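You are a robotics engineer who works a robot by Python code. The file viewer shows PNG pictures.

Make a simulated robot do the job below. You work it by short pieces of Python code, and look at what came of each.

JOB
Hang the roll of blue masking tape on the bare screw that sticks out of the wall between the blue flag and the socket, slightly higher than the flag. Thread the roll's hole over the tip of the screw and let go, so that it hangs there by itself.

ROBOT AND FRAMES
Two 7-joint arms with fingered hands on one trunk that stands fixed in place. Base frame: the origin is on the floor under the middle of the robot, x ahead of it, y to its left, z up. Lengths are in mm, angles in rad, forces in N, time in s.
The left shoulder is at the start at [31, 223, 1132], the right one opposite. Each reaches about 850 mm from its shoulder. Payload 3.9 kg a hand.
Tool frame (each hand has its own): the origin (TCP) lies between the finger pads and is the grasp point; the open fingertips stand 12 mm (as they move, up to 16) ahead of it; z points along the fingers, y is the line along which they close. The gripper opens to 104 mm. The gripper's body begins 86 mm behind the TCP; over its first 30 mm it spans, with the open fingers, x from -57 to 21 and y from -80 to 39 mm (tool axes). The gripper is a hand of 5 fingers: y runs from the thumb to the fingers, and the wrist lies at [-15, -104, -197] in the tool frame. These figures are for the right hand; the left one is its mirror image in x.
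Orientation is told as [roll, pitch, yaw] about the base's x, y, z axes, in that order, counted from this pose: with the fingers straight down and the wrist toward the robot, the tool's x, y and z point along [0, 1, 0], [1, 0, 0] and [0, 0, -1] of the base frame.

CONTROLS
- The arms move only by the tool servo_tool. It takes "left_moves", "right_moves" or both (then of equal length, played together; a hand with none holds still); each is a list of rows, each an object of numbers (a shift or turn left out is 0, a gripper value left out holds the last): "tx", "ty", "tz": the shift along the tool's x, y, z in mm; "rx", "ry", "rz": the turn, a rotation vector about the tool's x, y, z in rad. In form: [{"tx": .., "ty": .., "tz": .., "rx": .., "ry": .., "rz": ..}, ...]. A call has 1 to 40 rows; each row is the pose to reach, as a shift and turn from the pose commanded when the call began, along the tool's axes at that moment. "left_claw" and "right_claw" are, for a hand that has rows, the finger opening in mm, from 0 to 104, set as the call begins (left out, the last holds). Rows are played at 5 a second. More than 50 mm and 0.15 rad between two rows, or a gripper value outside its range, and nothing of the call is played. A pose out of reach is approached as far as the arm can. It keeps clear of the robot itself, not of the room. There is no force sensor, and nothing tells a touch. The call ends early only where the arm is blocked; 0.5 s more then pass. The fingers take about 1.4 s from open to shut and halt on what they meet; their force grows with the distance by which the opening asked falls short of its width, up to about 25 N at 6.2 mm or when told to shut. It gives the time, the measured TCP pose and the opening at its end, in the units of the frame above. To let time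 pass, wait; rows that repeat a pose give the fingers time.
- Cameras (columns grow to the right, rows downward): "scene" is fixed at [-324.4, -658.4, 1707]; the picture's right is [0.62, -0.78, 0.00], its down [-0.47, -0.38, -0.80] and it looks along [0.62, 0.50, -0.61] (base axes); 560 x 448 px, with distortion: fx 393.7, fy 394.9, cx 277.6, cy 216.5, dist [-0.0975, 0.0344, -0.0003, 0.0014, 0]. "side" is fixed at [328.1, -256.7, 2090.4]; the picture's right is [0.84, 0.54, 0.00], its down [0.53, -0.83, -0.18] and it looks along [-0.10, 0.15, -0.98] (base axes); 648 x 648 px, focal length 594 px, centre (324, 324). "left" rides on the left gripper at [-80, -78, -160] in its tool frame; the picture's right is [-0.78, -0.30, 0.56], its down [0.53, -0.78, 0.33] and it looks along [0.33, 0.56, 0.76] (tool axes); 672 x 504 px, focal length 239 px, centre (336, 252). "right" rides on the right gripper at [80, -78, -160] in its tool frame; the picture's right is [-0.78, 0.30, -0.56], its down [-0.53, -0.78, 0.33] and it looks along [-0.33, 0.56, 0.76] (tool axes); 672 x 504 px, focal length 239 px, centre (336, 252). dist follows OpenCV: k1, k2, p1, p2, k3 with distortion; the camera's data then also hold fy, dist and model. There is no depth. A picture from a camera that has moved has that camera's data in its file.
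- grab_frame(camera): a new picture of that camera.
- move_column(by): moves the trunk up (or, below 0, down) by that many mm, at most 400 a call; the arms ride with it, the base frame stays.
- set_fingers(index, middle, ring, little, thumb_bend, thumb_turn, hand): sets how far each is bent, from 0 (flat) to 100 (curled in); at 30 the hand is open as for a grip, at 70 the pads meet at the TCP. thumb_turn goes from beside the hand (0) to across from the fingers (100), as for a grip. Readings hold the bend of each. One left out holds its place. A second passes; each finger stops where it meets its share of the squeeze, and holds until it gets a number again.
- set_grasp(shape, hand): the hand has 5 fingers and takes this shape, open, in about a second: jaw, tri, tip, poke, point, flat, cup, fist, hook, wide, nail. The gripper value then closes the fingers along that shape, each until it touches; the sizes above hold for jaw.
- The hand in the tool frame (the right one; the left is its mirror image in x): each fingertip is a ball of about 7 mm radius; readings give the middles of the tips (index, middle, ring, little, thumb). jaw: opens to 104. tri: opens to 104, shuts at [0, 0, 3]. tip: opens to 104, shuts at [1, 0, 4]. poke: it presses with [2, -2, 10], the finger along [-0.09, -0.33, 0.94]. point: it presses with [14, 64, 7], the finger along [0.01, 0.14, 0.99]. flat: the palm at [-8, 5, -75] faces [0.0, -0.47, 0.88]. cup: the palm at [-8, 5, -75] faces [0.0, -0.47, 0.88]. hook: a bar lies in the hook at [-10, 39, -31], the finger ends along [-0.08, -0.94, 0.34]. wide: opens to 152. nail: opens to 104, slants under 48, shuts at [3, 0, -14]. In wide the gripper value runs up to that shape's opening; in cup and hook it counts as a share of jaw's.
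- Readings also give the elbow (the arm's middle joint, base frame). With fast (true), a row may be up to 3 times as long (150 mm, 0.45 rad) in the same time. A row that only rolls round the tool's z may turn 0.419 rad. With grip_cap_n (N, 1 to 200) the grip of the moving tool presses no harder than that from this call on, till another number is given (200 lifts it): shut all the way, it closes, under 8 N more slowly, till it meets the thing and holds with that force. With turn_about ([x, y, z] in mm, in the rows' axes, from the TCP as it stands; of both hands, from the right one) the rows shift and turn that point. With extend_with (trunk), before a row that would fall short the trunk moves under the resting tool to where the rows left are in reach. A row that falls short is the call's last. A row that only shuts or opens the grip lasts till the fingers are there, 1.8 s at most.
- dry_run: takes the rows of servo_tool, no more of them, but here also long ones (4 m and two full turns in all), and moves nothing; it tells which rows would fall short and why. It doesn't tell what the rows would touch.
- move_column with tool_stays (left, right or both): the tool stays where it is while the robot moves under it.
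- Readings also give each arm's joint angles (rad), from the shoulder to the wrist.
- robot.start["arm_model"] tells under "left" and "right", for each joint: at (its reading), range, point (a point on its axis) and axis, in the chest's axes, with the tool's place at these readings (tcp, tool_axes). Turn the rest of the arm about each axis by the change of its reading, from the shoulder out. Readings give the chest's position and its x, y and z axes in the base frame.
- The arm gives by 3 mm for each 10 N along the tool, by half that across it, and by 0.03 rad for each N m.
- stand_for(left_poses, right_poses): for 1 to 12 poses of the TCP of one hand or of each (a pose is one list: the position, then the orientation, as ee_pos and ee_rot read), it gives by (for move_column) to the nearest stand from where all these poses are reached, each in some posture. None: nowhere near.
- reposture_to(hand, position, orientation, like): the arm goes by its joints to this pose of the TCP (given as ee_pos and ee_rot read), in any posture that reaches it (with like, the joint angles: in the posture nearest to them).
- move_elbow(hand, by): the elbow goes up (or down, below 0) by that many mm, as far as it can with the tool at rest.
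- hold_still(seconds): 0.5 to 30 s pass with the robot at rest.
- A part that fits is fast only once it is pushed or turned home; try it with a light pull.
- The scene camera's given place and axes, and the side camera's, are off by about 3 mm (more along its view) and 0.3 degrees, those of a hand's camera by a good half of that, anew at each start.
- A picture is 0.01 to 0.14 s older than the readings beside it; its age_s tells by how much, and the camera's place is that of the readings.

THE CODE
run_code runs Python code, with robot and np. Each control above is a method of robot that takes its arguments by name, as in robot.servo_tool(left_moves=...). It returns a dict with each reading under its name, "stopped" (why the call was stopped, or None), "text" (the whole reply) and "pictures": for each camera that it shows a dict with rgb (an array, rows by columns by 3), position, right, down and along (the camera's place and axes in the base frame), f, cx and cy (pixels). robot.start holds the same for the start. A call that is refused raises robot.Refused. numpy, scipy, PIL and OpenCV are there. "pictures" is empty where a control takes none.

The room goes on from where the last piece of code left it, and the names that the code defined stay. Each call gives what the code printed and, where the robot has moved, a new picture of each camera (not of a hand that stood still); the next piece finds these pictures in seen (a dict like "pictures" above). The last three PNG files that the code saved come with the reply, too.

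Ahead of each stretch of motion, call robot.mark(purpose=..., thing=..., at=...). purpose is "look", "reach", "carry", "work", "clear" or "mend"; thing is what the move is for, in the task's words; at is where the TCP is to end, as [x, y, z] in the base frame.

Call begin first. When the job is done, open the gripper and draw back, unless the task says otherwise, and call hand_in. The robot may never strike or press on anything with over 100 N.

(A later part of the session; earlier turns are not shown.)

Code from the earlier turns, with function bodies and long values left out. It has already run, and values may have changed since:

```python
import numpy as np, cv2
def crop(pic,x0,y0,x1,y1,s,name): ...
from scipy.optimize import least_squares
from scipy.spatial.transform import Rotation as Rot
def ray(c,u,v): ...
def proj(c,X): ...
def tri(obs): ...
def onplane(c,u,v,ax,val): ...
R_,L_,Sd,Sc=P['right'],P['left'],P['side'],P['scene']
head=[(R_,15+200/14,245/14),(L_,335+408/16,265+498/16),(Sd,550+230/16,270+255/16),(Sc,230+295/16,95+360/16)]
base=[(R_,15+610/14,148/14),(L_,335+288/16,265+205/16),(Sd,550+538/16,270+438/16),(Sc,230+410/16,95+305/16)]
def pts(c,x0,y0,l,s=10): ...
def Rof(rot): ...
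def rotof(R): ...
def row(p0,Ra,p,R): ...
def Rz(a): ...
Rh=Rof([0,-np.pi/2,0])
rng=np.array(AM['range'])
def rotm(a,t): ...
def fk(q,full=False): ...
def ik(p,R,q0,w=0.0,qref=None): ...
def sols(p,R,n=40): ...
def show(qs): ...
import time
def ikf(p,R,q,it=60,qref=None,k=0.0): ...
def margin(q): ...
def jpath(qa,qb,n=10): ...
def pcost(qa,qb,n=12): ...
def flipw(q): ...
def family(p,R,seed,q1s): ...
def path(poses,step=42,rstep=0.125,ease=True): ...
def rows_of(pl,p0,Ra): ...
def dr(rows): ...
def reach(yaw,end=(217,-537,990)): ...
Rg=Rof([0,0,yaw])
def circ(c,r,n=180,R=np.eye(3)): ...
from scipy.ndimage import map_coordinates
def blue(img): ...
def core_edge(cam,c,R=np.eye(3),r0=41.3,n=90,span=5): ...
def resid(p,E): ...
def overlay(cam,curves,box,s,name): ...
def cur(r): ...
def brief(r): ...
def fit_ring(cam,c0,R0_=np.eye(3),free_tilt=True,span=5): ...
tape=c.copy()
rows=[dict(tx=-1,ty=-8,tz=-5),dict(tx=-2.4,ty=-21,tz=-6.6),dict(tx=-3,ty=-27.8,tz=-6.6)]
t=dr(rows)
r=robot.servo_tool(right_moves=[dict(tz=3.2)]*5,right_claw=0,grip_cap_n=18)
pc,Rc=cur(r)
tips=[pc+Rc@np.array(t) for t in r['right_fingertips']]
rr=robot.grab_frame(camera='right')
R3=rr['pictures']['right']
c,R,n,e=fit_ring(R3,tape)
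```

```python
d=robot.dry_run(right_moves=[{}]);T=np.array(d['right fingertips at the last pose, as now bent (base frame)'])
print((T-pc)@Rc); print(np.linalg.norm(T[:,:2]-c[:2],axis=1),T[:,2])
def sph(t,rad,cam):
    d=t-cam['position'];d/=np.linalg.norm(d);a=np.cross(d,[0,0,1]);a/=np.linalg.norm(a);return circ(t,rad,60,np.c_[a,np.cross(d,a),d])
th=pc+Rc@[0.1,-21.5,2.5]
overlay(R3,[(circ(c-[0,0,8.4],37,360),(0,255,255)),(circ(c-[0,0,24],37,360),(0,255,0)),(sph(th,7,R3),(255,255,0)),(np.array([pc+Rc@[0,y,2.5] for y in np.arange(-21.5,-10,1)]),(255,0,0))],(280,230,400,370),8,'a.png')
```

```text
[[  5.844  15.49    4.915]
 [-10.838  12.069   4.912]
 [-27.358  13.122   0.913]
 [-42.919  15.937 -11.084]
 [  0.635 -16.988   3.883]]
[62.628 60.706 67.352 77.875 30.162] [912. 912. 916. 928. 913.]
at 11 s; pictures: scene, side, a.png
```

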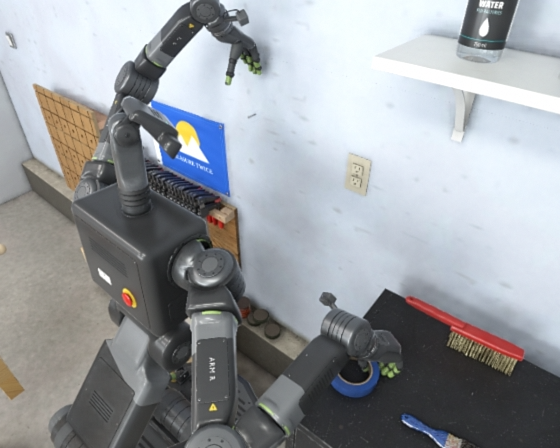

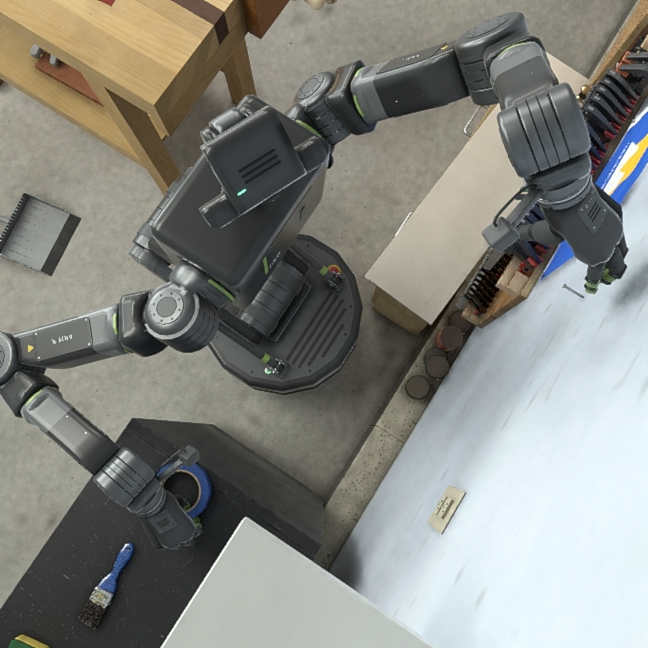

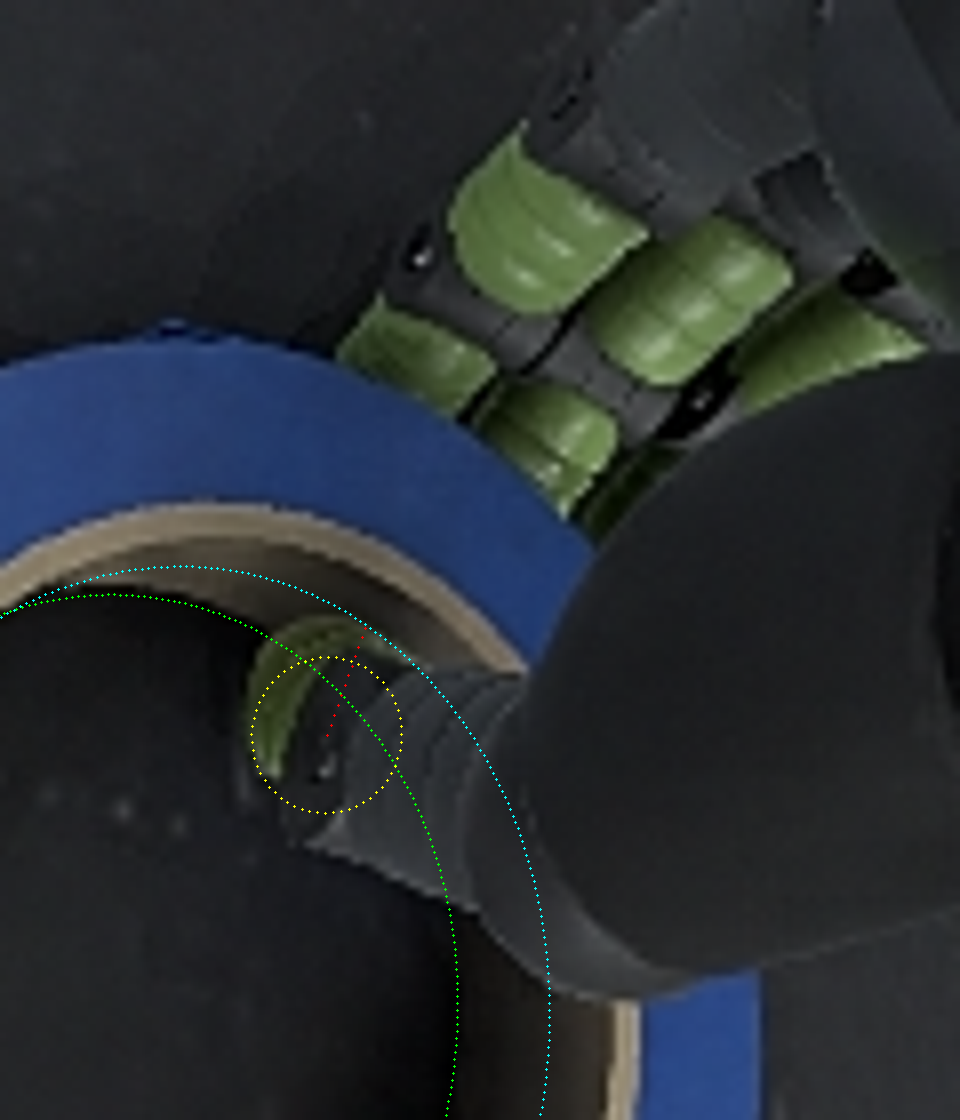

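```python
import scipy.sparse as sp
cin=np.array([2.9,-47.0,6.1])   # middle of the roll in the tool frame
body=np.array([cin+[57*np.cos(a),57*np.sin(a),z] for a in np.arange(0,6.28,np.pi/4) for z in (-12,12)]+[[24,45,-30],[-58,45,-30],[24,45,-90],[-58,45,-90],[100,-78,-160],[80,-100,-170]])
qn=np.array(r['right_joint angles'])
def hangpose(ro,cx,dz=-25):
    R=Rh@Rz(ro);return np.array([cx,128,1217+dz])-R@cin,R
def pen(q):
    p,R,J,A=fk(q,True);B=p+body@R.T
    wall=max(0,B[:,0].max()-512)
    cab=max(0,(np.minimum(950-B[:,2],-370-B[:,1])).max())
    lh=max(0,(np.minimum(B[:,2]-1300,B[:,1]+60)).max())
    pts_=np.r_[B,[J[5]]]
    ch=max(0,(np.minimum(190-pts_[:,0],pts_[:,1]+280)).max())
    lim=np.maximum(0,0.2-np.minimum(q-rng[:,0],rng[:,1]-q));lim[1]=max(0,lim[1]-0.1);lim[3]=max(0,lim[3]-0.08)
    return p,R,np.r_[wall,cab,lh,ch,400*lim]
def opt(qa,ro,qb,N=12):
    pe,Re=hangpose(ro,478);qb,_=ikf(pe,Re,qb,40)
    X0=np.array([qa+(qb-qa)*s for s in np.linspace(0,1,N+1)[1:]])
    pa,Ra_=fk(qa)
    def f(x):
        X=x.reshape(N,7);out=[];pp,Rp,qp_=pa,Ra_,qa
        for q in X:
            p,R,pn=pen(q);out.append(np.r_[(p-pp),130*(R-Rp).ravel(),110*(q-qp_),4*pn]);pp,Rp,qp_=p,R,q
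        out.append(np.r_[30*(p-pe),3000*(R-Re).ravel()]);return np.concatenate(out)
    m=3+9+7+11;Sp=sp.lil_matrix((N*m+12,N*7))
    for i in range(N): Sp[i*m:(i+1)*m,max(0,i-1)*7:(i+1)*7]=1
    Sp[N*m:,(N-1)*7:]=1
    o=least_squares(f,X0.ravel(),jac_sparsity=Sp,max_nfev=60)
    return np.r_[[qa],o.x.reshape(N,7)],o.cost
plift=pc+[12,8,65]
ql,e=ikf(plift,Rg,qn,30);print(ql.round(2),e)
OP={}
for ro,qb in ((-1.25,[1.3,0.13,-1.13,2.1,-0.14,-1.02,-0.19]),(-1.75,[1.3,0.02,-0.95,2.0,0.23,-1.24,-0.91]),(-2.25,[1.6,0.0,-1.1,1.9,0.5,-1.4,-1.2])):
    t=time.time();Q,cst=opt(ql,ro,np.array(qb));OP[ro]=Q
    F=[fk(q) for q in Q]
    print(ro,round(cst),'len',round(sum(np.linalg.norm(a[0]-b[0]) for a,b in zip(F,F[1:]))),'rot',round(sum(Rot.from_matrix(a[1].T@b[1]).magnitude() for a,b in zip(F,F[1:])),2),round(time.time()-t))
    for q in Q:
        p,R,J,A=fk(q,True);print('   ',q.round(2),p.round(),R[:,2].round(2),R[:,1].round(2),J[3].round(),pen(q)[2].max().round(1))
```

```text
[ 1.89  2.35 -1.46  2.39 -1.8   1.33 -2.61] 0.09123199267473815
-1.25 63250 len 776 rot 4.23 6
    [ 1.89  2.35 -1.46  2.39 -1.8   1.33 -2.61] [ 207. -515.  982.] [-0.  0. -1.] [ 0.88 -0.48  0.  ] [-179. -470. 1082.] 0.0
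    [ 1.77  2.21 -1.39  2.35 -1.56  1.35 -2.31] [ 231. -454.  986.] [-0.03  0.32 -0.95] [ 0.82 -0.53 -0.21] [-149. -497. 1113.] 0.0
    [ 1.67  2.09 -1.35  2.31 -1.34  1.32 -2.03] [ 255. -391.  995.] [-0.05  0.61 -0.79] [ 0.73 -0.52 -0.44] [-114. -518. 1132.] 0.0
    [ 1.59  1.96 -1.34  2.29 -1.14  1.23 -1.78] [ 280. -328. 1008.] [-0.05  0.83 -0.56] [ 0.61 -0.42 -0.67] [ -76. -533. 1142.] 0.0
    [ 1.51  1.84 -1.34  2.28 -0.96  1.08 -1.54] [ 305. -266. 1024.] [-0.01  0.96 -0.29] [ 0.46 -0.25 -0.85] [ -35. -544. 1145.] 0.0
    [ 1.44  1.7  -1.35  2.29 -0.8   0.89 -1.33] [ 330. -205. 1043.] [ 0.07  1.   -0.  ] [ 0.29 -0.02 -0.96] [  10. -550. 1140.] 0.0
    [ 1.37  1.54 -1.36  2.31 -0.67  0.65 -1.15] [ 355. -145. 1064.] [0.19 0.95 0.25] [ 0.11  0.23 -0.97] [  61. -550. 1128.] 0.0
    [ 1.32  1.35 -1.36  2.33 -0.55  0.37 -0.98] [ 379.  -87. 1087.] [0.34 0.83 0.44] [-0.05  0.48 -0.87] [ 119. -538. 1106.] 0.0
    [ 1.27  1.12 -1.35  2.35 -0.44  0.06 -0.83] [ 402.  -32. 1110.] [0.51 0.67 0.54] [-0.18  0.7  -0.69] [ 182. -509. 1077.] 0.0
    [ 1.24  0.85 -1.31  2.33 -0.35 -0.28 -0.7 ] [ 424.   22. 1134.] [0.68 0.48 0.55] [-0.25  0.86 -0.45] [ 245. -455. 1045.] 0.0
    [ 1.22  0.55 -1.26  2.28 -0.27 -0.61 -0.58] [ 444.   73. 1159.] [0.84 0.3  0.45] [-0.25  0.95 -0.18] [ 297. -377. 1018.] 0.0
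    [ 1.22  0.23 -1.18  2.16 -0.22 -0.94 -0.46] [ 460.  124. 1184.] [0.95 0.14 0.27] [-0.17  0.98  0.09] [ 329. -278. 1007.] 0.0
    [ 1.26 -0.1  -1.07  1.96 -0.19 -1.22 -0.34] [ 472.  172. 1210.] [1. 0. 0.] [-0.    0.95  0.31] [ 334. -174. 1018.] 0.0
-1.75 60228 len 774 rot 3.96 5
    [ 1.89  2.35 -1.46  2.39 -1.8   1.33 -2.61] [ 207. -515.  982.] [-0.  0. -1.] [ 0.88 -0.48  0.  ] [-179. -470. 1082.] 0.0
    [ 1.8   2.23 -1.42  2.35 -1.57  1.33 -2.34] [ 233. -455.  984.] [-0.01  0.32 -0.95] [ 0.83 -0.52 -0.19] [-152. -495. 1107.] 0.0
    [ 1.72  2.11 -1.42  2.31 -1.35  1.27 -2.09] [ 259. -394.  991.] [-0.02  0.61 -0.79] [ 0.76 -0.5  -0.41] [-120. -514. 1123.] 0.0
    [ 1.66  1.99 -1.44  2.29 -1.16  1.16 -1.86] [ 285. -332. 1002.] [-0.02  0.83 -0.56] [ 0.67 -0.4  -0.62] [ -86. -530. 1132.] 0.0
    [ 1.61  1.87 -1.49  2.28 -0.99  1.   -1.65] [ 311. -272. 1016.] [ 0.02  0.96 -0.28] [ 0.55 -0.24 -0.8 ] [ -47. -542. 1136.] 0.0
    [ 1.56  1.73 -1.54  2.3  -0.83  0.78 -1.47] [ 337. -212. 1033.] [0.09 1.   0.01] [ 0.41 -0.03 -0.91] [  -3. -549. 1135.] 0.0
    [ 1.53  1.57 -1.59  2.33 -0.68  0.53 -1.32] [ 363. -154. 1052.] [0.2  0.95 0.26] [ 0.26  0.21 -0.94] [  51. -550. 1129.] 0.0
    [ 1.51  1.37 -1.63  2.36 -0.52  0.23 -1.19] [ 387.  -96. 1073.] [0.34 0.83 0.44] [ 0.11  0.43 -0.9 ] [ 114. -540. 1119.] 0.0
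    [ 1.51  1.14 -1.63  2.38 -0.34 -0.1  -1.06] [ 411.  -40. 1095.] [0.51 0.69 0.52] [-0.01  0.61 -0.79] [ 184. -512. 1109.] 0.0
    [ 1.52  0.87 -1.58  2.37 -0.17 -0.44 -0.92] [ 432.   16. 1117.] [0.69 0.53 0.5 ] [-0.1   0.75 -0.66] [ 255. -461. 1104.] 0.0
    [ 1.55  0.58 -1.5   2.3  -0.   -0.78 -0.77] [ 450.   70. 1140.] [0.84 0.36 0.4 ] [-0.14  0.86 -0.5 ] [ 314. -387. 1105.] 0.0
    [ 1.58  0.29 -1.39  2.16  0.15 -1.08 -0.62] [ 464.  124. 1163.] [0.96 0.19 0.23] [-0.1   0.94 -0.33] [ 350. -297. 1115.] 0.0
    [ 1.63 -0.   -1.27  1.92  0.28 -1.34 -0.47] [ 472.  175. 1186.] [1. 0. 0.] [-0.    0.98 -0.18] [ 358. -203. 1132.] 0.0
-2.25 58023 len 765 rot 3.73 5
    [ 1.89  2.35 -1.46  2.39 -1.8   1.33 -2.61] [ 207. -515.  982.] [-0.  0. -1.] [ 0.88 -0.48  0.  ] [-179. -470. 1082.] 0.0
    [ 1.8   2.24 -1.44  2.34 -1.57  1.28 -2.38] [ 236. -456.  982.] [ 0.01  0.33 -0.95] [ 0.85 -0.5  -0.16] [-156. -491. 1104.] 0.0
    [ 1.73  2.14 -1.46  2.31 -1.35  1.18 -2.17] [ 265. -397.  987.] [ 0.02  0.62 -0.79] [ 0.81 -0.47 -0.35] [-128. -510. 1120.] 0.0
    [ 1.67  2.03 -1.51  2.28 -1.16  1.04 -1.99] [ 293. -338.  996.] [ 0.03  0.84 -0.55] [ 0.75 -0.38 -0.55] [ -97. -525. 1129.] 0.0
    [ 1.62  1.91 -1.58  2.28 -0.99  0.84 -1.84] [ 322. -279. 1008.] [ 0.06  0.96 -0.26] [ 0.67 -0.23 -0.71] [ -58. -539. 1134.] 0.0
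    [ 1.58  1.76 -1.66  2.3  -0.81  0.61 -1.71] [ 350. -221. 1023.] [0.12 0.99 0.03] [ 0.57 -0.05 -0.82] [ -11. -548. 1133.] 0.0
    [ 1.56  1.58 -1.73  2.33 -0.63  0.34 -1.61] [ 378. -163. 1039.] [0.22 0.94 0.27] [ 0.46  0.15 -0.88] [  47. -551. 1127.] 0.0
    [ 1.57  1.36 -1.77  2.37 -0.43  0.03 -1.52] [ 405. -105. 1057.] [0.35 0.83 0.43] [ 0.33  0.32 -0.89] [ 117. -539. 1121.] 0.0
    [ 1.6   1.11 -1.77  2.39 -0.21 -0.3  -1.42] [ 429.  -48. 1077.] [0.52 0.7  0.49] [ 0.21  0.45 -0.87] [ 193. -508. 1120.] 0.2
    [ 1.65  0.84 -1.7   2.39  0.02 -0.65 -1.28] [ 447.    7. 1098.] [0.69 0.56 0.45] [ 0.1   0.55 -0.83] [ 265. -452. 1129.] 0.0
    [ 1.7   0.54 -1.59  2.3   0.25 -0.96 -1.11] [ 461.   62. 1120.] [0.84 0.41 0.35] [ 0.02  0.63 -0.78] [ 321. -375. 1147.] 0.0
    [ 1.75  0.25 -1.47  2.12  0.46 -1.24 -0.94] [ 470.  115. 1142.] [0.96 0.22 0.2 ] [-0.01  0.71 -0.71] [ 351. -285. 1169.] 0.0
    [ 1.81 -0.03 -1.35  1.83  0.64 -1.45 -0.8 ] [ 472.  166. 1165.] [1. 0. 0.] [-0.    0.78 -0.63] [ 352. -194. 1190.] 0.0
at 11 s; pictures: none, as the robot has not moved
```

```python
screw=np.array([516.,128,1217])
def clear(pl):
    dw=1e9;ds=1e9
    ring=np.concatenate([circ(cin+[0,0,z],57,48) for z in (-12,12)]+[body])
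    for p,R in pl:
        B=p+ring@R.T;dw=min(dw,549-B[:,0].max());ds=min(ds,np.linalg.norm(B-screw,axis=1).min())
    return round(dw),round(ds)
for ro,Q in OP.items():
    pl=path([fk(q) for q in Q],step=42,rstep=0.135)
    rows=rows_of([(plift,Rg)]+pl+[hangpose(ro,534,-34)],pc,Rc)
    print(ro,len(rows),clear(pl),dr(rows[:40]))
```

```text
-1.25 35 (45, 40) right hand would fall short: row 26, 27, 28, 29, 30, 31, 32, 33, 34, 35 (row 26: the arm would meet the robot's body; short by 4.0 mm and 0.96 rad; another posture of the arm reaches the last pose; with extend_with the robot looks
-1.75 33 (44, 40) right hand would fall short: row 26, 27, 28, 29, 30 (row 26: the arm would meet the robot's body; short by 4.0 mm and 0.768 rad; another posture of the arm reaches the last pose; with extend_with the robot looks for a place from w
-2.25 32 (41, 38) right hand would fall short: row 28 (row 28: the arm would meet the other arm; short by 16.0 mm and 3.944 rad; another posture of the arm reaches the last pose; with extend_with the robot looks for a place from which the rows are
at 11 s; pictures: scene, side
```

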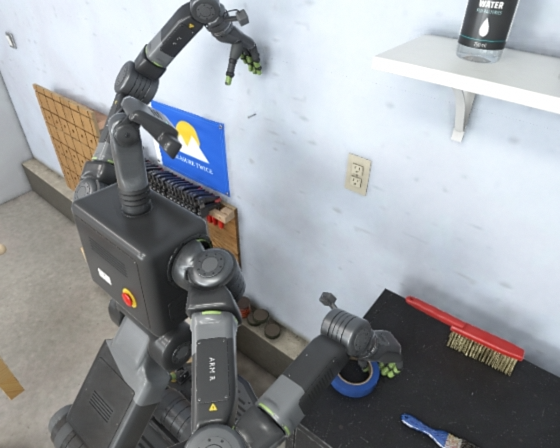

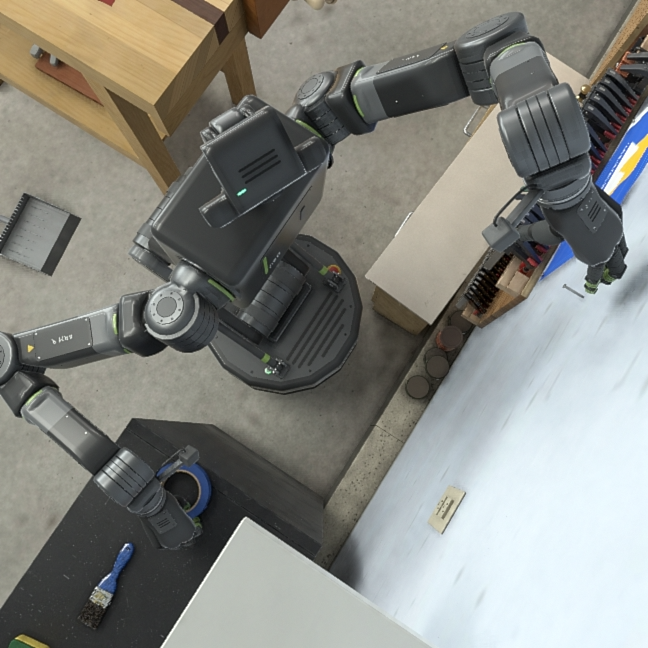

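```python
def rows_of(pl,p0,Ra):
    out=[];prev=np.zeros(3)
    for p,R in pl:
        t=Ra.T@(np.array(p)-p0);v=Rot.from_matrix(Ra.T@R).as_rotvec();n=np.linalg.norm(v)
        if n>1e-6:
            v2=v*(n-2*np.pi)/n
            if np.linalg.norm(v2-prev)<np.linalg.norm(v-prev): v=v2
        prev=v;out.append(dict(zip(('tx','ty','tz','rx','ry','rz'),map(float,np.r_[t,v]))))
    return out
def rv(rows): return np.array([[w['rx'],w['ry'],w['rz']] for w in rows])
for ro,Q in OP.items():
    pl=path([fk(q) for q in Q],step=42,rstep=0.135)
    rows=rows_of([(plift,Rg)]+pl+[hangpose(ro,534,-34)],pc,Rc)
    V=rv(rows);print(np.linalg.norm(V,axis=1).round(2)[20:],np.linalg.norm(np.diff(V,axis=0),axis=1).max())
    print(ro,len(rows),clear(pl),dr(rows[:40]))
```

```text
[2.55 2.68 2.81 2.94 3.07 3.19 3.32 3.45 3.57 3.7  3.82 3.95 4.04 4.08 4.08] 0.16473954520644316
-1.25 35 (45, 40) every row is in reach
[2.54 2.67 2.79 2.91 3.03 3.15 3.27 3.39 3.51 3.63 3.72 3.76 3.76] 0.16623057115186698
-1.75 33 (44, 40) every row is in reach
[2.47 2.58 2.68 2.79 2.89 2.99 3.1  3.2  3.3  3.38 3.42 3.42] 0.16760891263123814
-2.25 32 (41, 38) every row is in reach
at 11 s; pictures: scene, side
```

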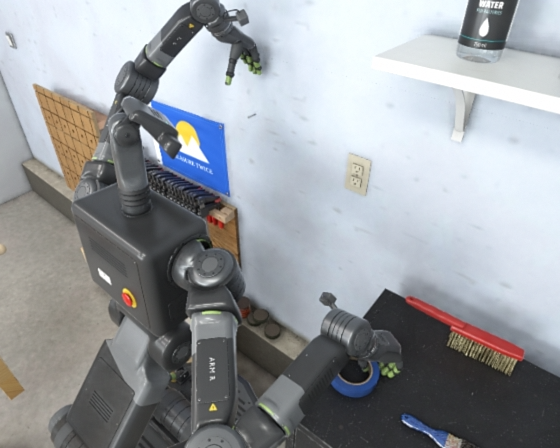

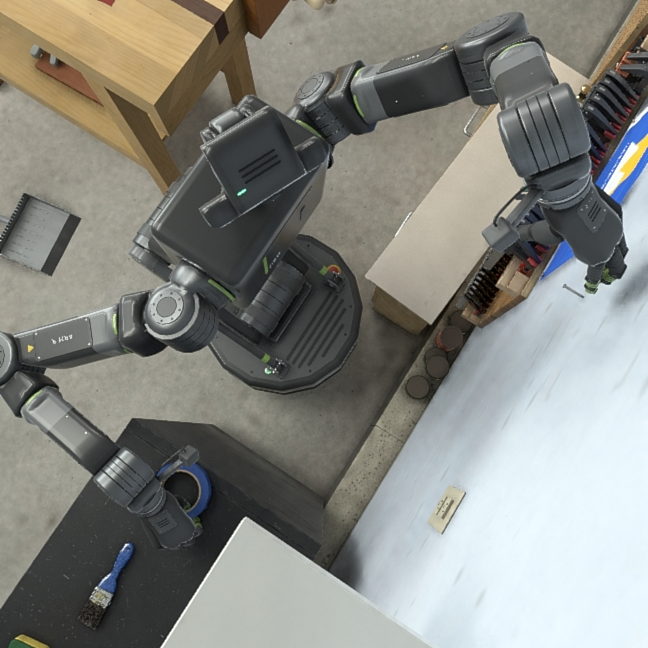

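```python
robot.mark(purpose='carry',thing='roll of blue masking tape',at=[float(x) for x in plift])
rows=rows_of([(pc+(plift-pc)*np.array([a,a,b]),Rg) for a,b in ((0,0.1),(0.15,0.33),(0.5,0.63),(0.85,0.88),(1,1))],pc,Rc)
r=robot.servo_tool(right_moves=rows);brief(r)
pc,Rc=cur(r)
R4=robot.grab_frame(camera='right')['pictures']['right']
def inhand(cam,pc,Rc,c0,Rt0=np.eye(3)):
    c,R,n,e=fit_ring(cam,pc+Rc@c0,Rc@Rt0)
    ct=Rc.T@(c-pc);Rt=Rc.T@R;print('near face centre (tool)',ct,'axis (tool)',Rt[:,2],n,round(e,3));return ct,Rt
ct,Rt=inhand(R4,pc,Rc,np.array([2.9,-47,-5.9]))
c=pc+Rc@ct;R=Rc@Rt
overlay(R4,[(circ(c,41.3,R=R),(255,0,0)),(circ(c,56.3,R=R),(255,0,0))],(190,220,420,480),4,'a.png')
```

```text
{'stopped': None, 'time_s': 12.4, 'left_ee_pos': [457.2, 83.4, 1368.6], 'right_ee_pos': [206.4, -515.6, 982.2], 'right_ee_rot': [0.0, -0.001, -0.501], 'right_finger_gap': 9.0, 'right_shape': 'wide', 'right_bend': [65.0, 68.0, 70.0, 70.0, 65.0, 100.0], 'right_fingertips': [[5.4, 12.8, 4.3], [-11.5, 9.9, 4.3], [-27.1, 7.7, -0.5], [-42.3, 7.7, -12.3], [1.0, -13.3, 3.2]], 'right_joint angles': [1.883, 2.347, -1.473, 2.395, -1.82, 1.321, -2.602], 'right_elbow': [-183.0, -470.1, 1086.3], "right joints allow a turn about the tool's z of": [5.585, -0.175]}
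near face centre (tool) [  6.222 -48.163  -5.359] axis (tool) [-0.035  0.034  0.999] 102 0.027
at 12 s; pictures: scene, right, side, a.png
```

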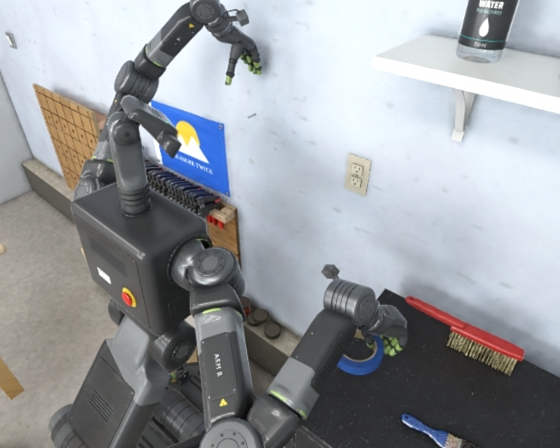

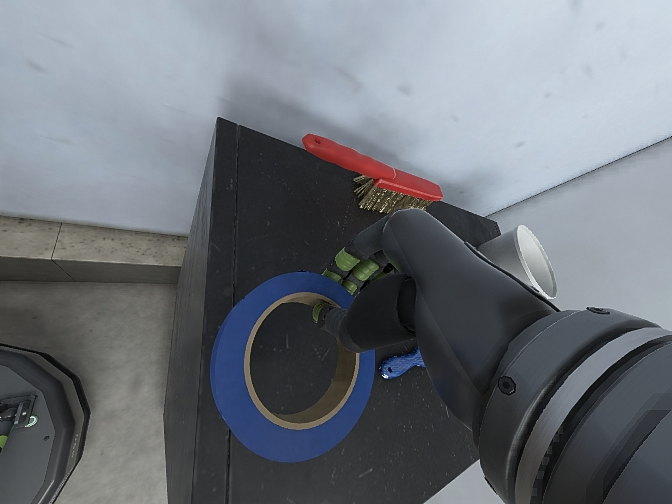

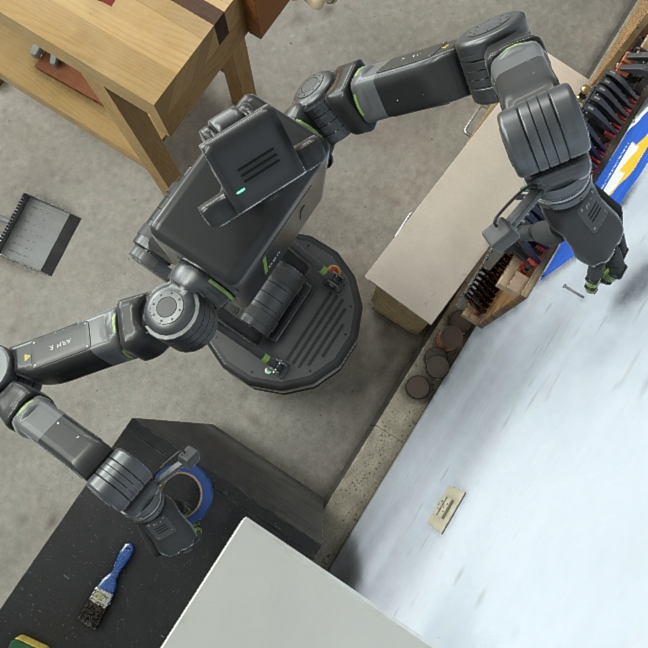

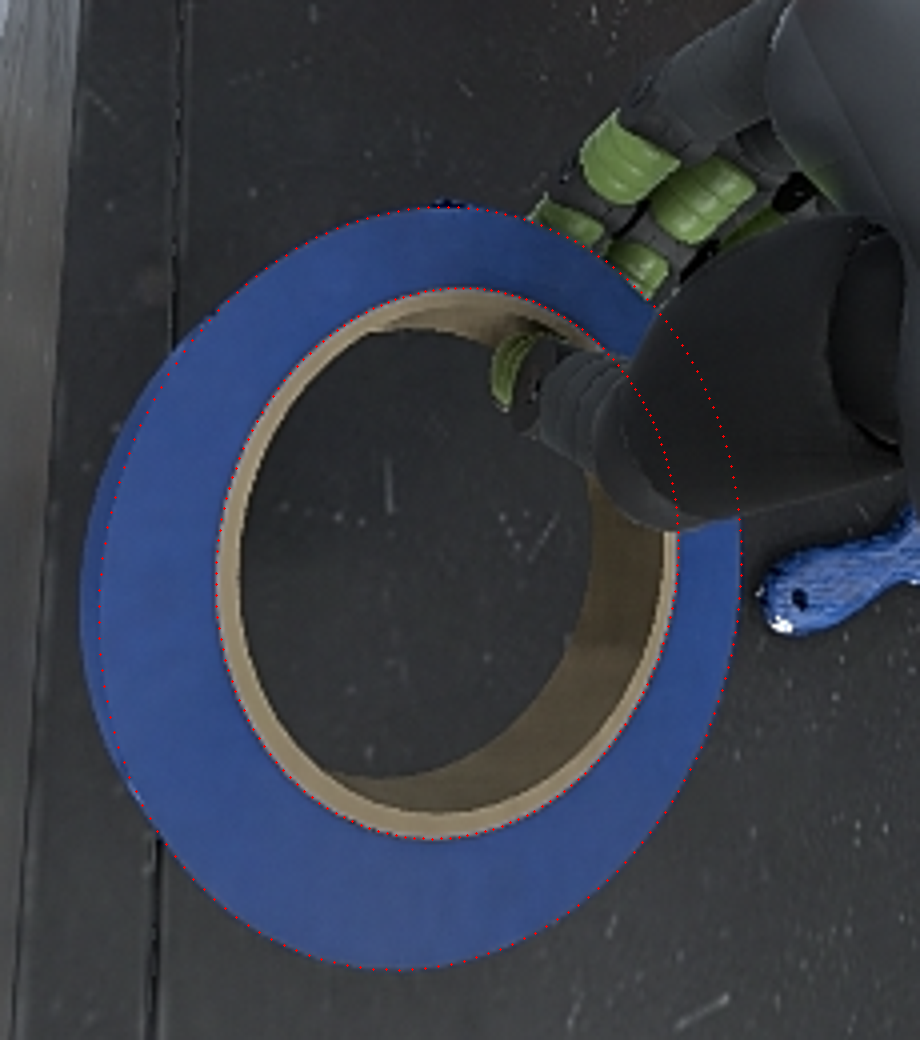

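```python
cin=ct+12*Rt[:,2];ro=-1.75
Q=OP[ro];poses=[fk(q) for q in Q]
pe,Re=hangpose(ro,478,-25)
d0=pc-poses[0][0];d1=pe-poses[-1][0];n=len(poses)-1
poses=[(p+d0*(1-i/n)+d1*i/n,R) for i,(p,R) in enumerate(poses)];poses[0]=(pc,Rc);poses[-1]=(pe,Re)
for rstep in (0.135,0.13,0.125,0.12,0.115):
    pl=path(poses,step=42,rstep=rstep);rows=rows_of(pl,pc,Rc)
    m=np.linalg.norm(np.diff(np.r_[[[0,0,0]],rv(rows)],axis=0),axis=1).max()
    if m<0.149: break
t=dr(rows+rows_of(pl+[hangpose(ro,534,-34)],pc,Rc)[-1:]);print(len(rows),m,clear(pl),t,pe)
if 'every row' in t and len(rows)<=40:
    robot.mark(purpose='carry',thing='roll of blue masking tape',at=[float(x) for x in pe])
    r=robot.servo_tool(right_moves=rows);brief(r)
```

```text
35 0.14725009231529715 (43, 39) every row is in reach [ 471.373  176.026 1189.193]
{'stopped': None, 'time_s': 20.6, 'left_ee_pos': [458.5, 84.1, 1368.6], 'right_ee_pos': [470.9, 176.4, 1188.1], 'right_ee_rot': [-1.568, 0.175, 1.572], 'right_finger_gap': 9.1, 'right_shape': 'wide', 'right_bend': [66.0, 68.0, 71.0, 70.0, 66.0, 100.0], 'right_fingertips': [[5.4, 12.8, 4.3], [-11.0, 9.7, 2.8], [-26.7, 5.0, 0.0], [-42.3, 7.7, -12.3], [0.3, -14.0, 2.1]], 'right_joint angles': [1.534, -0.042, -1.182, 1.922, 0.234, -1.377, -0.579], 'right_elbow': [358.4, -191.0, 1104.9], "right joints allow a turn about the tool's z of": [1.571, -1.571]}
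at 21 s; pictures: scene, right, side
```

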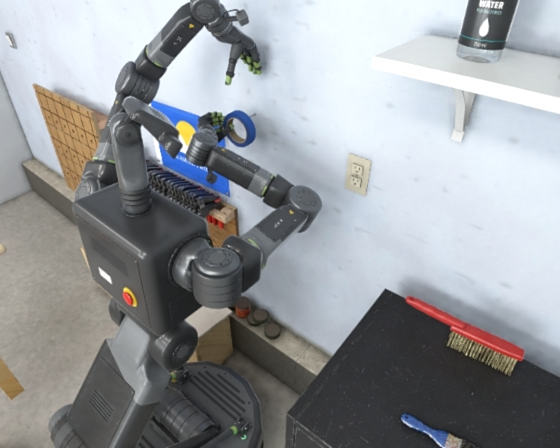

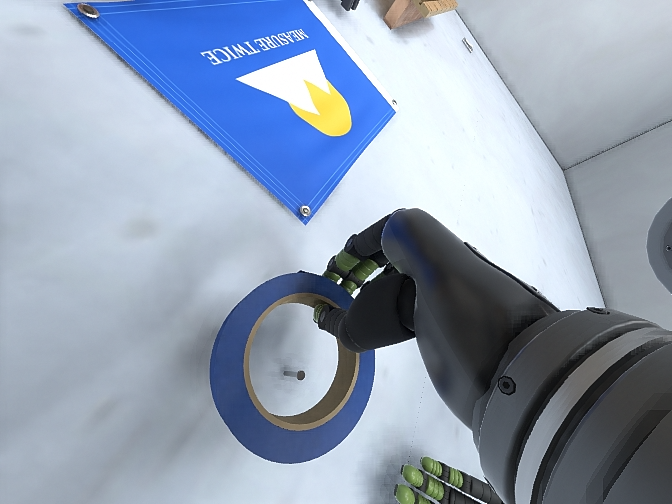

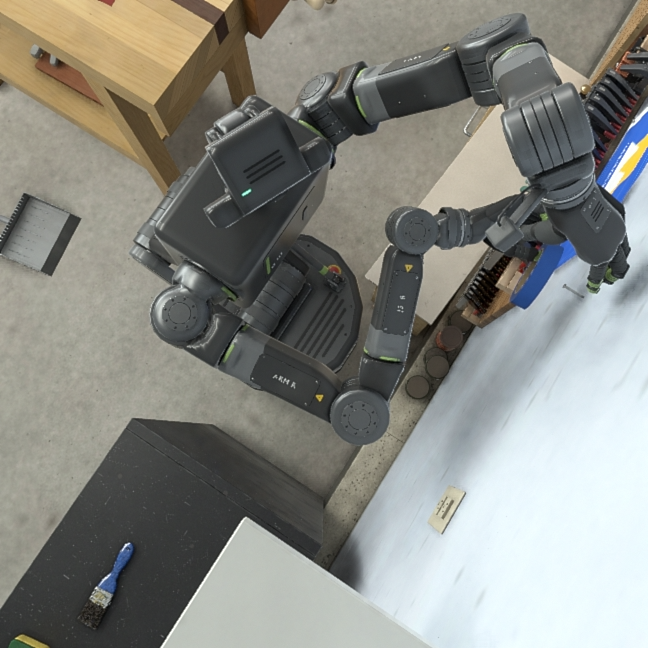

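```python
pc,Rc=cur(r)
R5=robot.grab_frame(camera='right')['pictures']['right'];L5=robot.grab_frame(camera='left')['pictures']['left'];Sd5=seen['side']
ct,Rt=inhand(R5,pc,Rc,ct,Rt)
c=pc+Rc@ct;R=Rc@Rt;print('near face',c,'axis',R[:,2])
crop(R5,275,358,315,392,22,'a.png')
cur_=[(circ(c,41.3,R=R),(255,0,0)),(circ(c,56.3,R=R),(255,0,0)),(circ(c+24*R[:,2],56.3,R=R),(0,255,0))]
overlay(L5,cur_,(300,260,440,400),7,'b.png')
overlay(Sd5,cur_,(495,225,605,325),9,'c.png')
```

```text
near face centre (tool) [  4.948 -47.231  -6.018] axis (tool) [-0.047  0.022  0.999] 100 0.024
near face [ 464.925  129.025 1191.467] axis [0.999 0.03  0.04 ]
at 21 s; pictures: a.png, b.png, c.png
```

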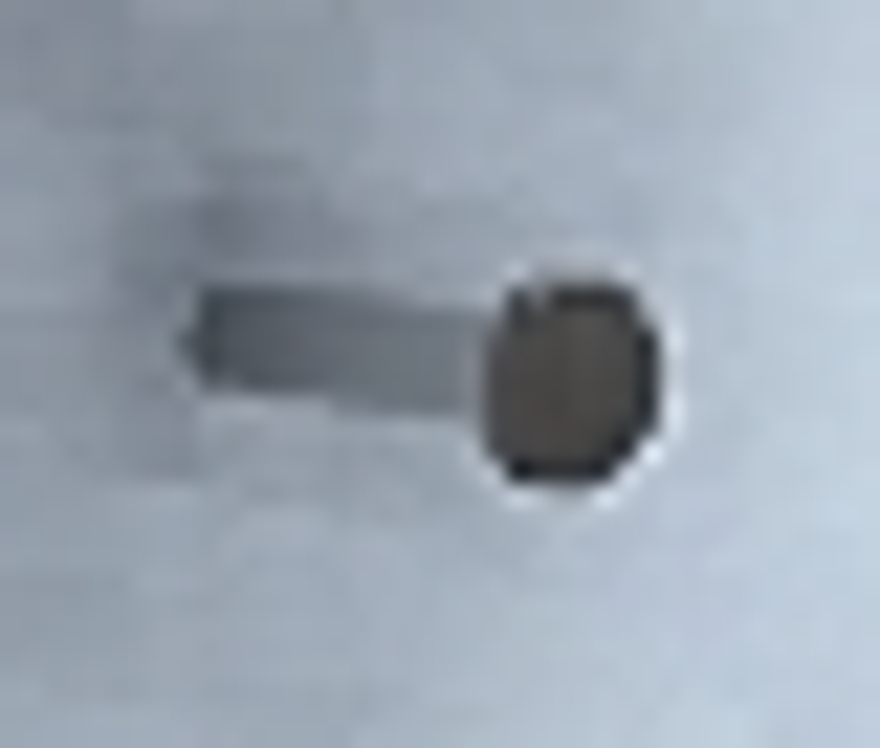

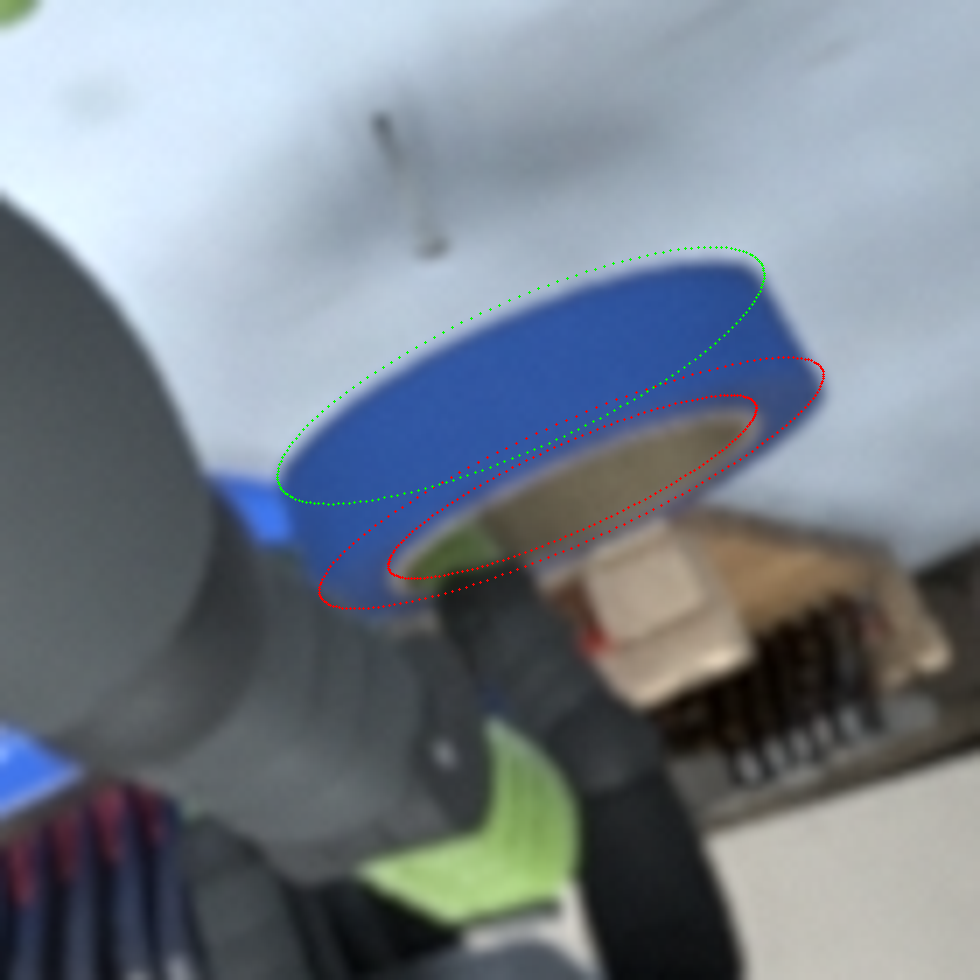

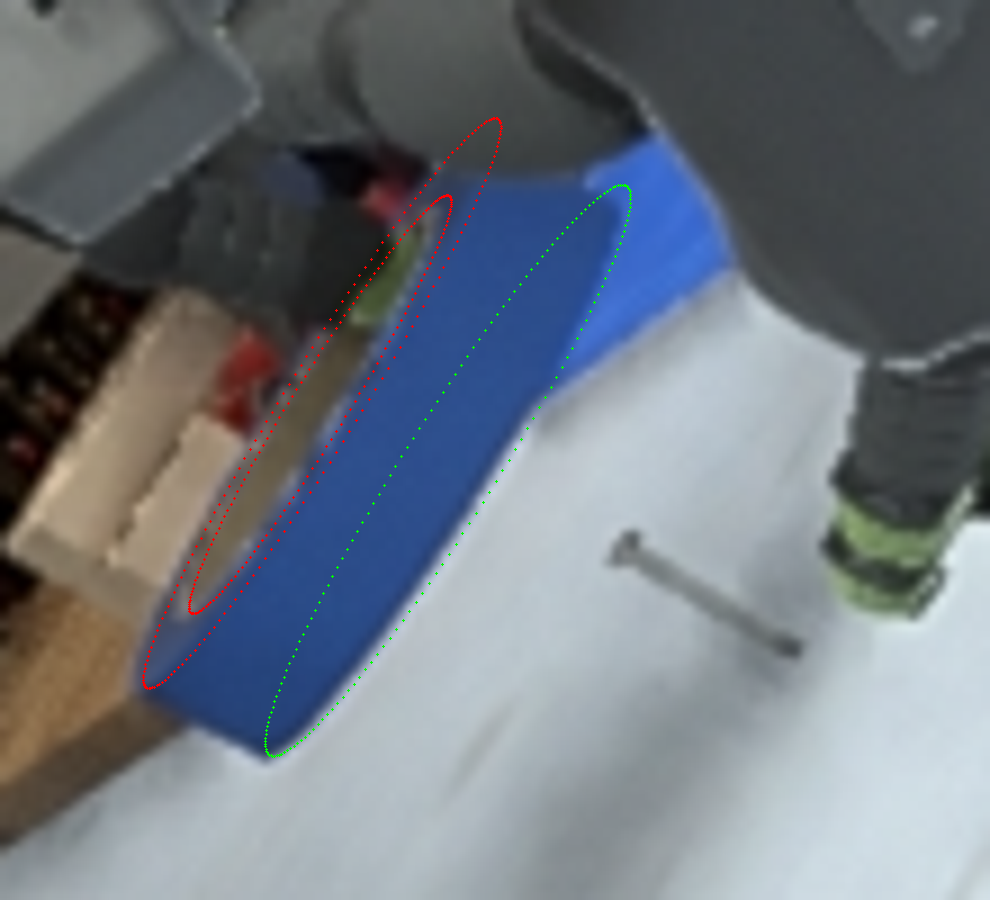

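```python
h5=(R5,275+572/22,358+385/22);b5=(R5,275+228/22,358+335/22)
for nm,o,n5 in (('head',head,h5),('base',base,b5)):
    print(nm,'right+right',tri([o[0],n5]),'\n    +side',tri([o[2],n5]),'\n    +left',tri([o[1],n5]),'\n    all',tri(o+[n5]))
# offset of the other cameras on the roll itself
for nm,cam in (('left',L5),('side',Sd5)):
    B=blue(cam['rgb']);far=c+24*R[:,2];offs=[]
    for a in np.linspace(0,2*np.pi,72,endpoint=False):
        X=far+56.3*(R@[np.cos(a),np.sin(a),0])
        if X[2]<far[2]+40 or X[1]>far[1]+15: continue
        dd=np.linspace(-8,6,71);uv=proj(cam,X+np.outer(dd,[1,0,0]));g_=map_coordinates(cam['rgb'][...,0].astype(float),[uv[:,1]-.5,uv[:,0]-.5],order=1)
        offs.append(dd[np.argmax(g_>(g_[:5].mean()+g_[-5:].mean())/2)])
    print(nm,np.round(offs,1))
print('flag grommet',tri([(R5,305,211),(Sc,661/3,381/3)]))
```

```text
head right+right (array([ 516.17 ,  126.437, 1217.332]), array([0.652, 0.652])) 
    +side (array([ 516.354,  125.165, 1216.613]), array([0.786, 0.786])) 
    +left (array([ 515.601,  127.4  , 1217.266]), array([1.663, 1.663])) 
    all (array([ 515.755,  126.737, 1217.582]), array([0.22 , 2.249, 2.692, 1.527, 1.173]))
base right+right (array([ 549.054,  126.617, 1217.046]), array([0.768, 0.768])) 
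    +side (array([ 549.397,  125.267, 1216.346]), array([0.793, 0.793])) 
    +left (array([ 548.318,  127.635, 1216.893]), array([1.834, 1.834])) 
    all (array([ 548.733,  126.843, 1217.479]), array([0.262, 2.602, 2.77 , 1.546, 1.304]))
left [-2.2 -2.4 -2.2 -2.4 -2.2 -2.4 -2.4 -2.4 -2.6 -2.6 -2.6 -2.6]
side [-0.4  1.4  3.8  2.   0.  -0.8 -1.2 -1.  -1.  -1.  -1.  -1. ]
flag grommet (array([ 545.074,  289.094, 1130.736]), array([1.883, 1.883]))
at 21 s; pictures: none, as the robot has not moved
```

```python
cin=ct+12*Rt[:,2];n=Rc@Rt[:,2]
dv=np.cross(n,[1,0,0]);Rf=Rot.from_rotvec(dv).as_matrix()@Rc;print(Rf@Rt[:,2])
c0=pc+Rc@cin;print(c0)
way=[([484,128.2,1192.2],0.35),([496,127.0,1192.8],0.8),([509,126.4,1193],1),([521,126.4,1193],1),([529.5,126.4,1193],1),([533.5,126.4,1192],1),([534.5,126.4,1188.5],1),([534.5,126.4,1184.7],1),([534.5,126.4,1182.7],1)]
pl=[]
for cc,a in way:
    Ri=Rot.from_rotvec(dv*a).as_matrix()@Rc;pl.append((np.array(cc)-Ri@cin,Ri))
rows=rows_of(pl,pc,Rc);t=dr(rows);print(t)
if 'every row' in t:
    robot.mark(purpose='carry',thing='roll of blue masking tape',at=[float(x) for x in pl[-1][0]])
    r=robot.servo_tool(right_moves=rows);brief(r)
    pc,Rc=cur(r)
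    R6=robot.grab_frame(camera='right')['pictures']['right'];L6=robot.grab_frame(camera='left')['pictures']['left'];Sd6=robot.grab_frame(camera='side')['pictures']['side']
    ct,Rt=inhand(R6,pc,Rc,ct,Rt);c=pc+Rc@ct;R=Rc@Rt;print('near face',c,'axis',R[:,2])
    crop(R6,240,330,380,470,7,'a.png');crop(L6,310,240,420,350,8,'b.png');crop(Sd6,530,240,630,340,9,'c.png')
```

```text
[1. 0. 0.]
[ 476.91   129.389 1191.946]
every row is in reach
{'stopped': None, 'time_s': 22.8, 'left_ee_pos': [458.4, 84.2, 1368.6], 'right_ee_pos': [530.3, 171.7, 1178.6], 'right_ee_rot': [-1.525, 0.179, 1.551], 'right_finger_gap': 9.0, 'right_shape': 'wide', 'right_bend': [66.0, 68.0, 71.0, 70.0, 66.0, 100.0], 'right_fingertips': [[5.4, 12.8, 4.3], [-11.0, 9.7, 2.8], [-26.7, 5.0, 0.0], [-42.3, 7.7, -12.3], [0.3, -14.0, 2.1]], 'right_joint angles': [1.56, -0.005, -1.203, 1.756, 0.291, -1.222, -0.581], 'right_elbow': [359.9, -203.6, 1108.3], "right joints allow a turn about the tool's z of": [1.396, -1.571]}
near face centre (tool) [  3.389 -45.163  -7.436] axis (tool) [ 0.049 -0.021 -0.999] 97 0.028
near face [ 521.828  126.875 1183.644] axis [-1.    -0.002  0.   ]
at 23 s; pictures: scene, right, side, a.png, b.png, c.png
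```

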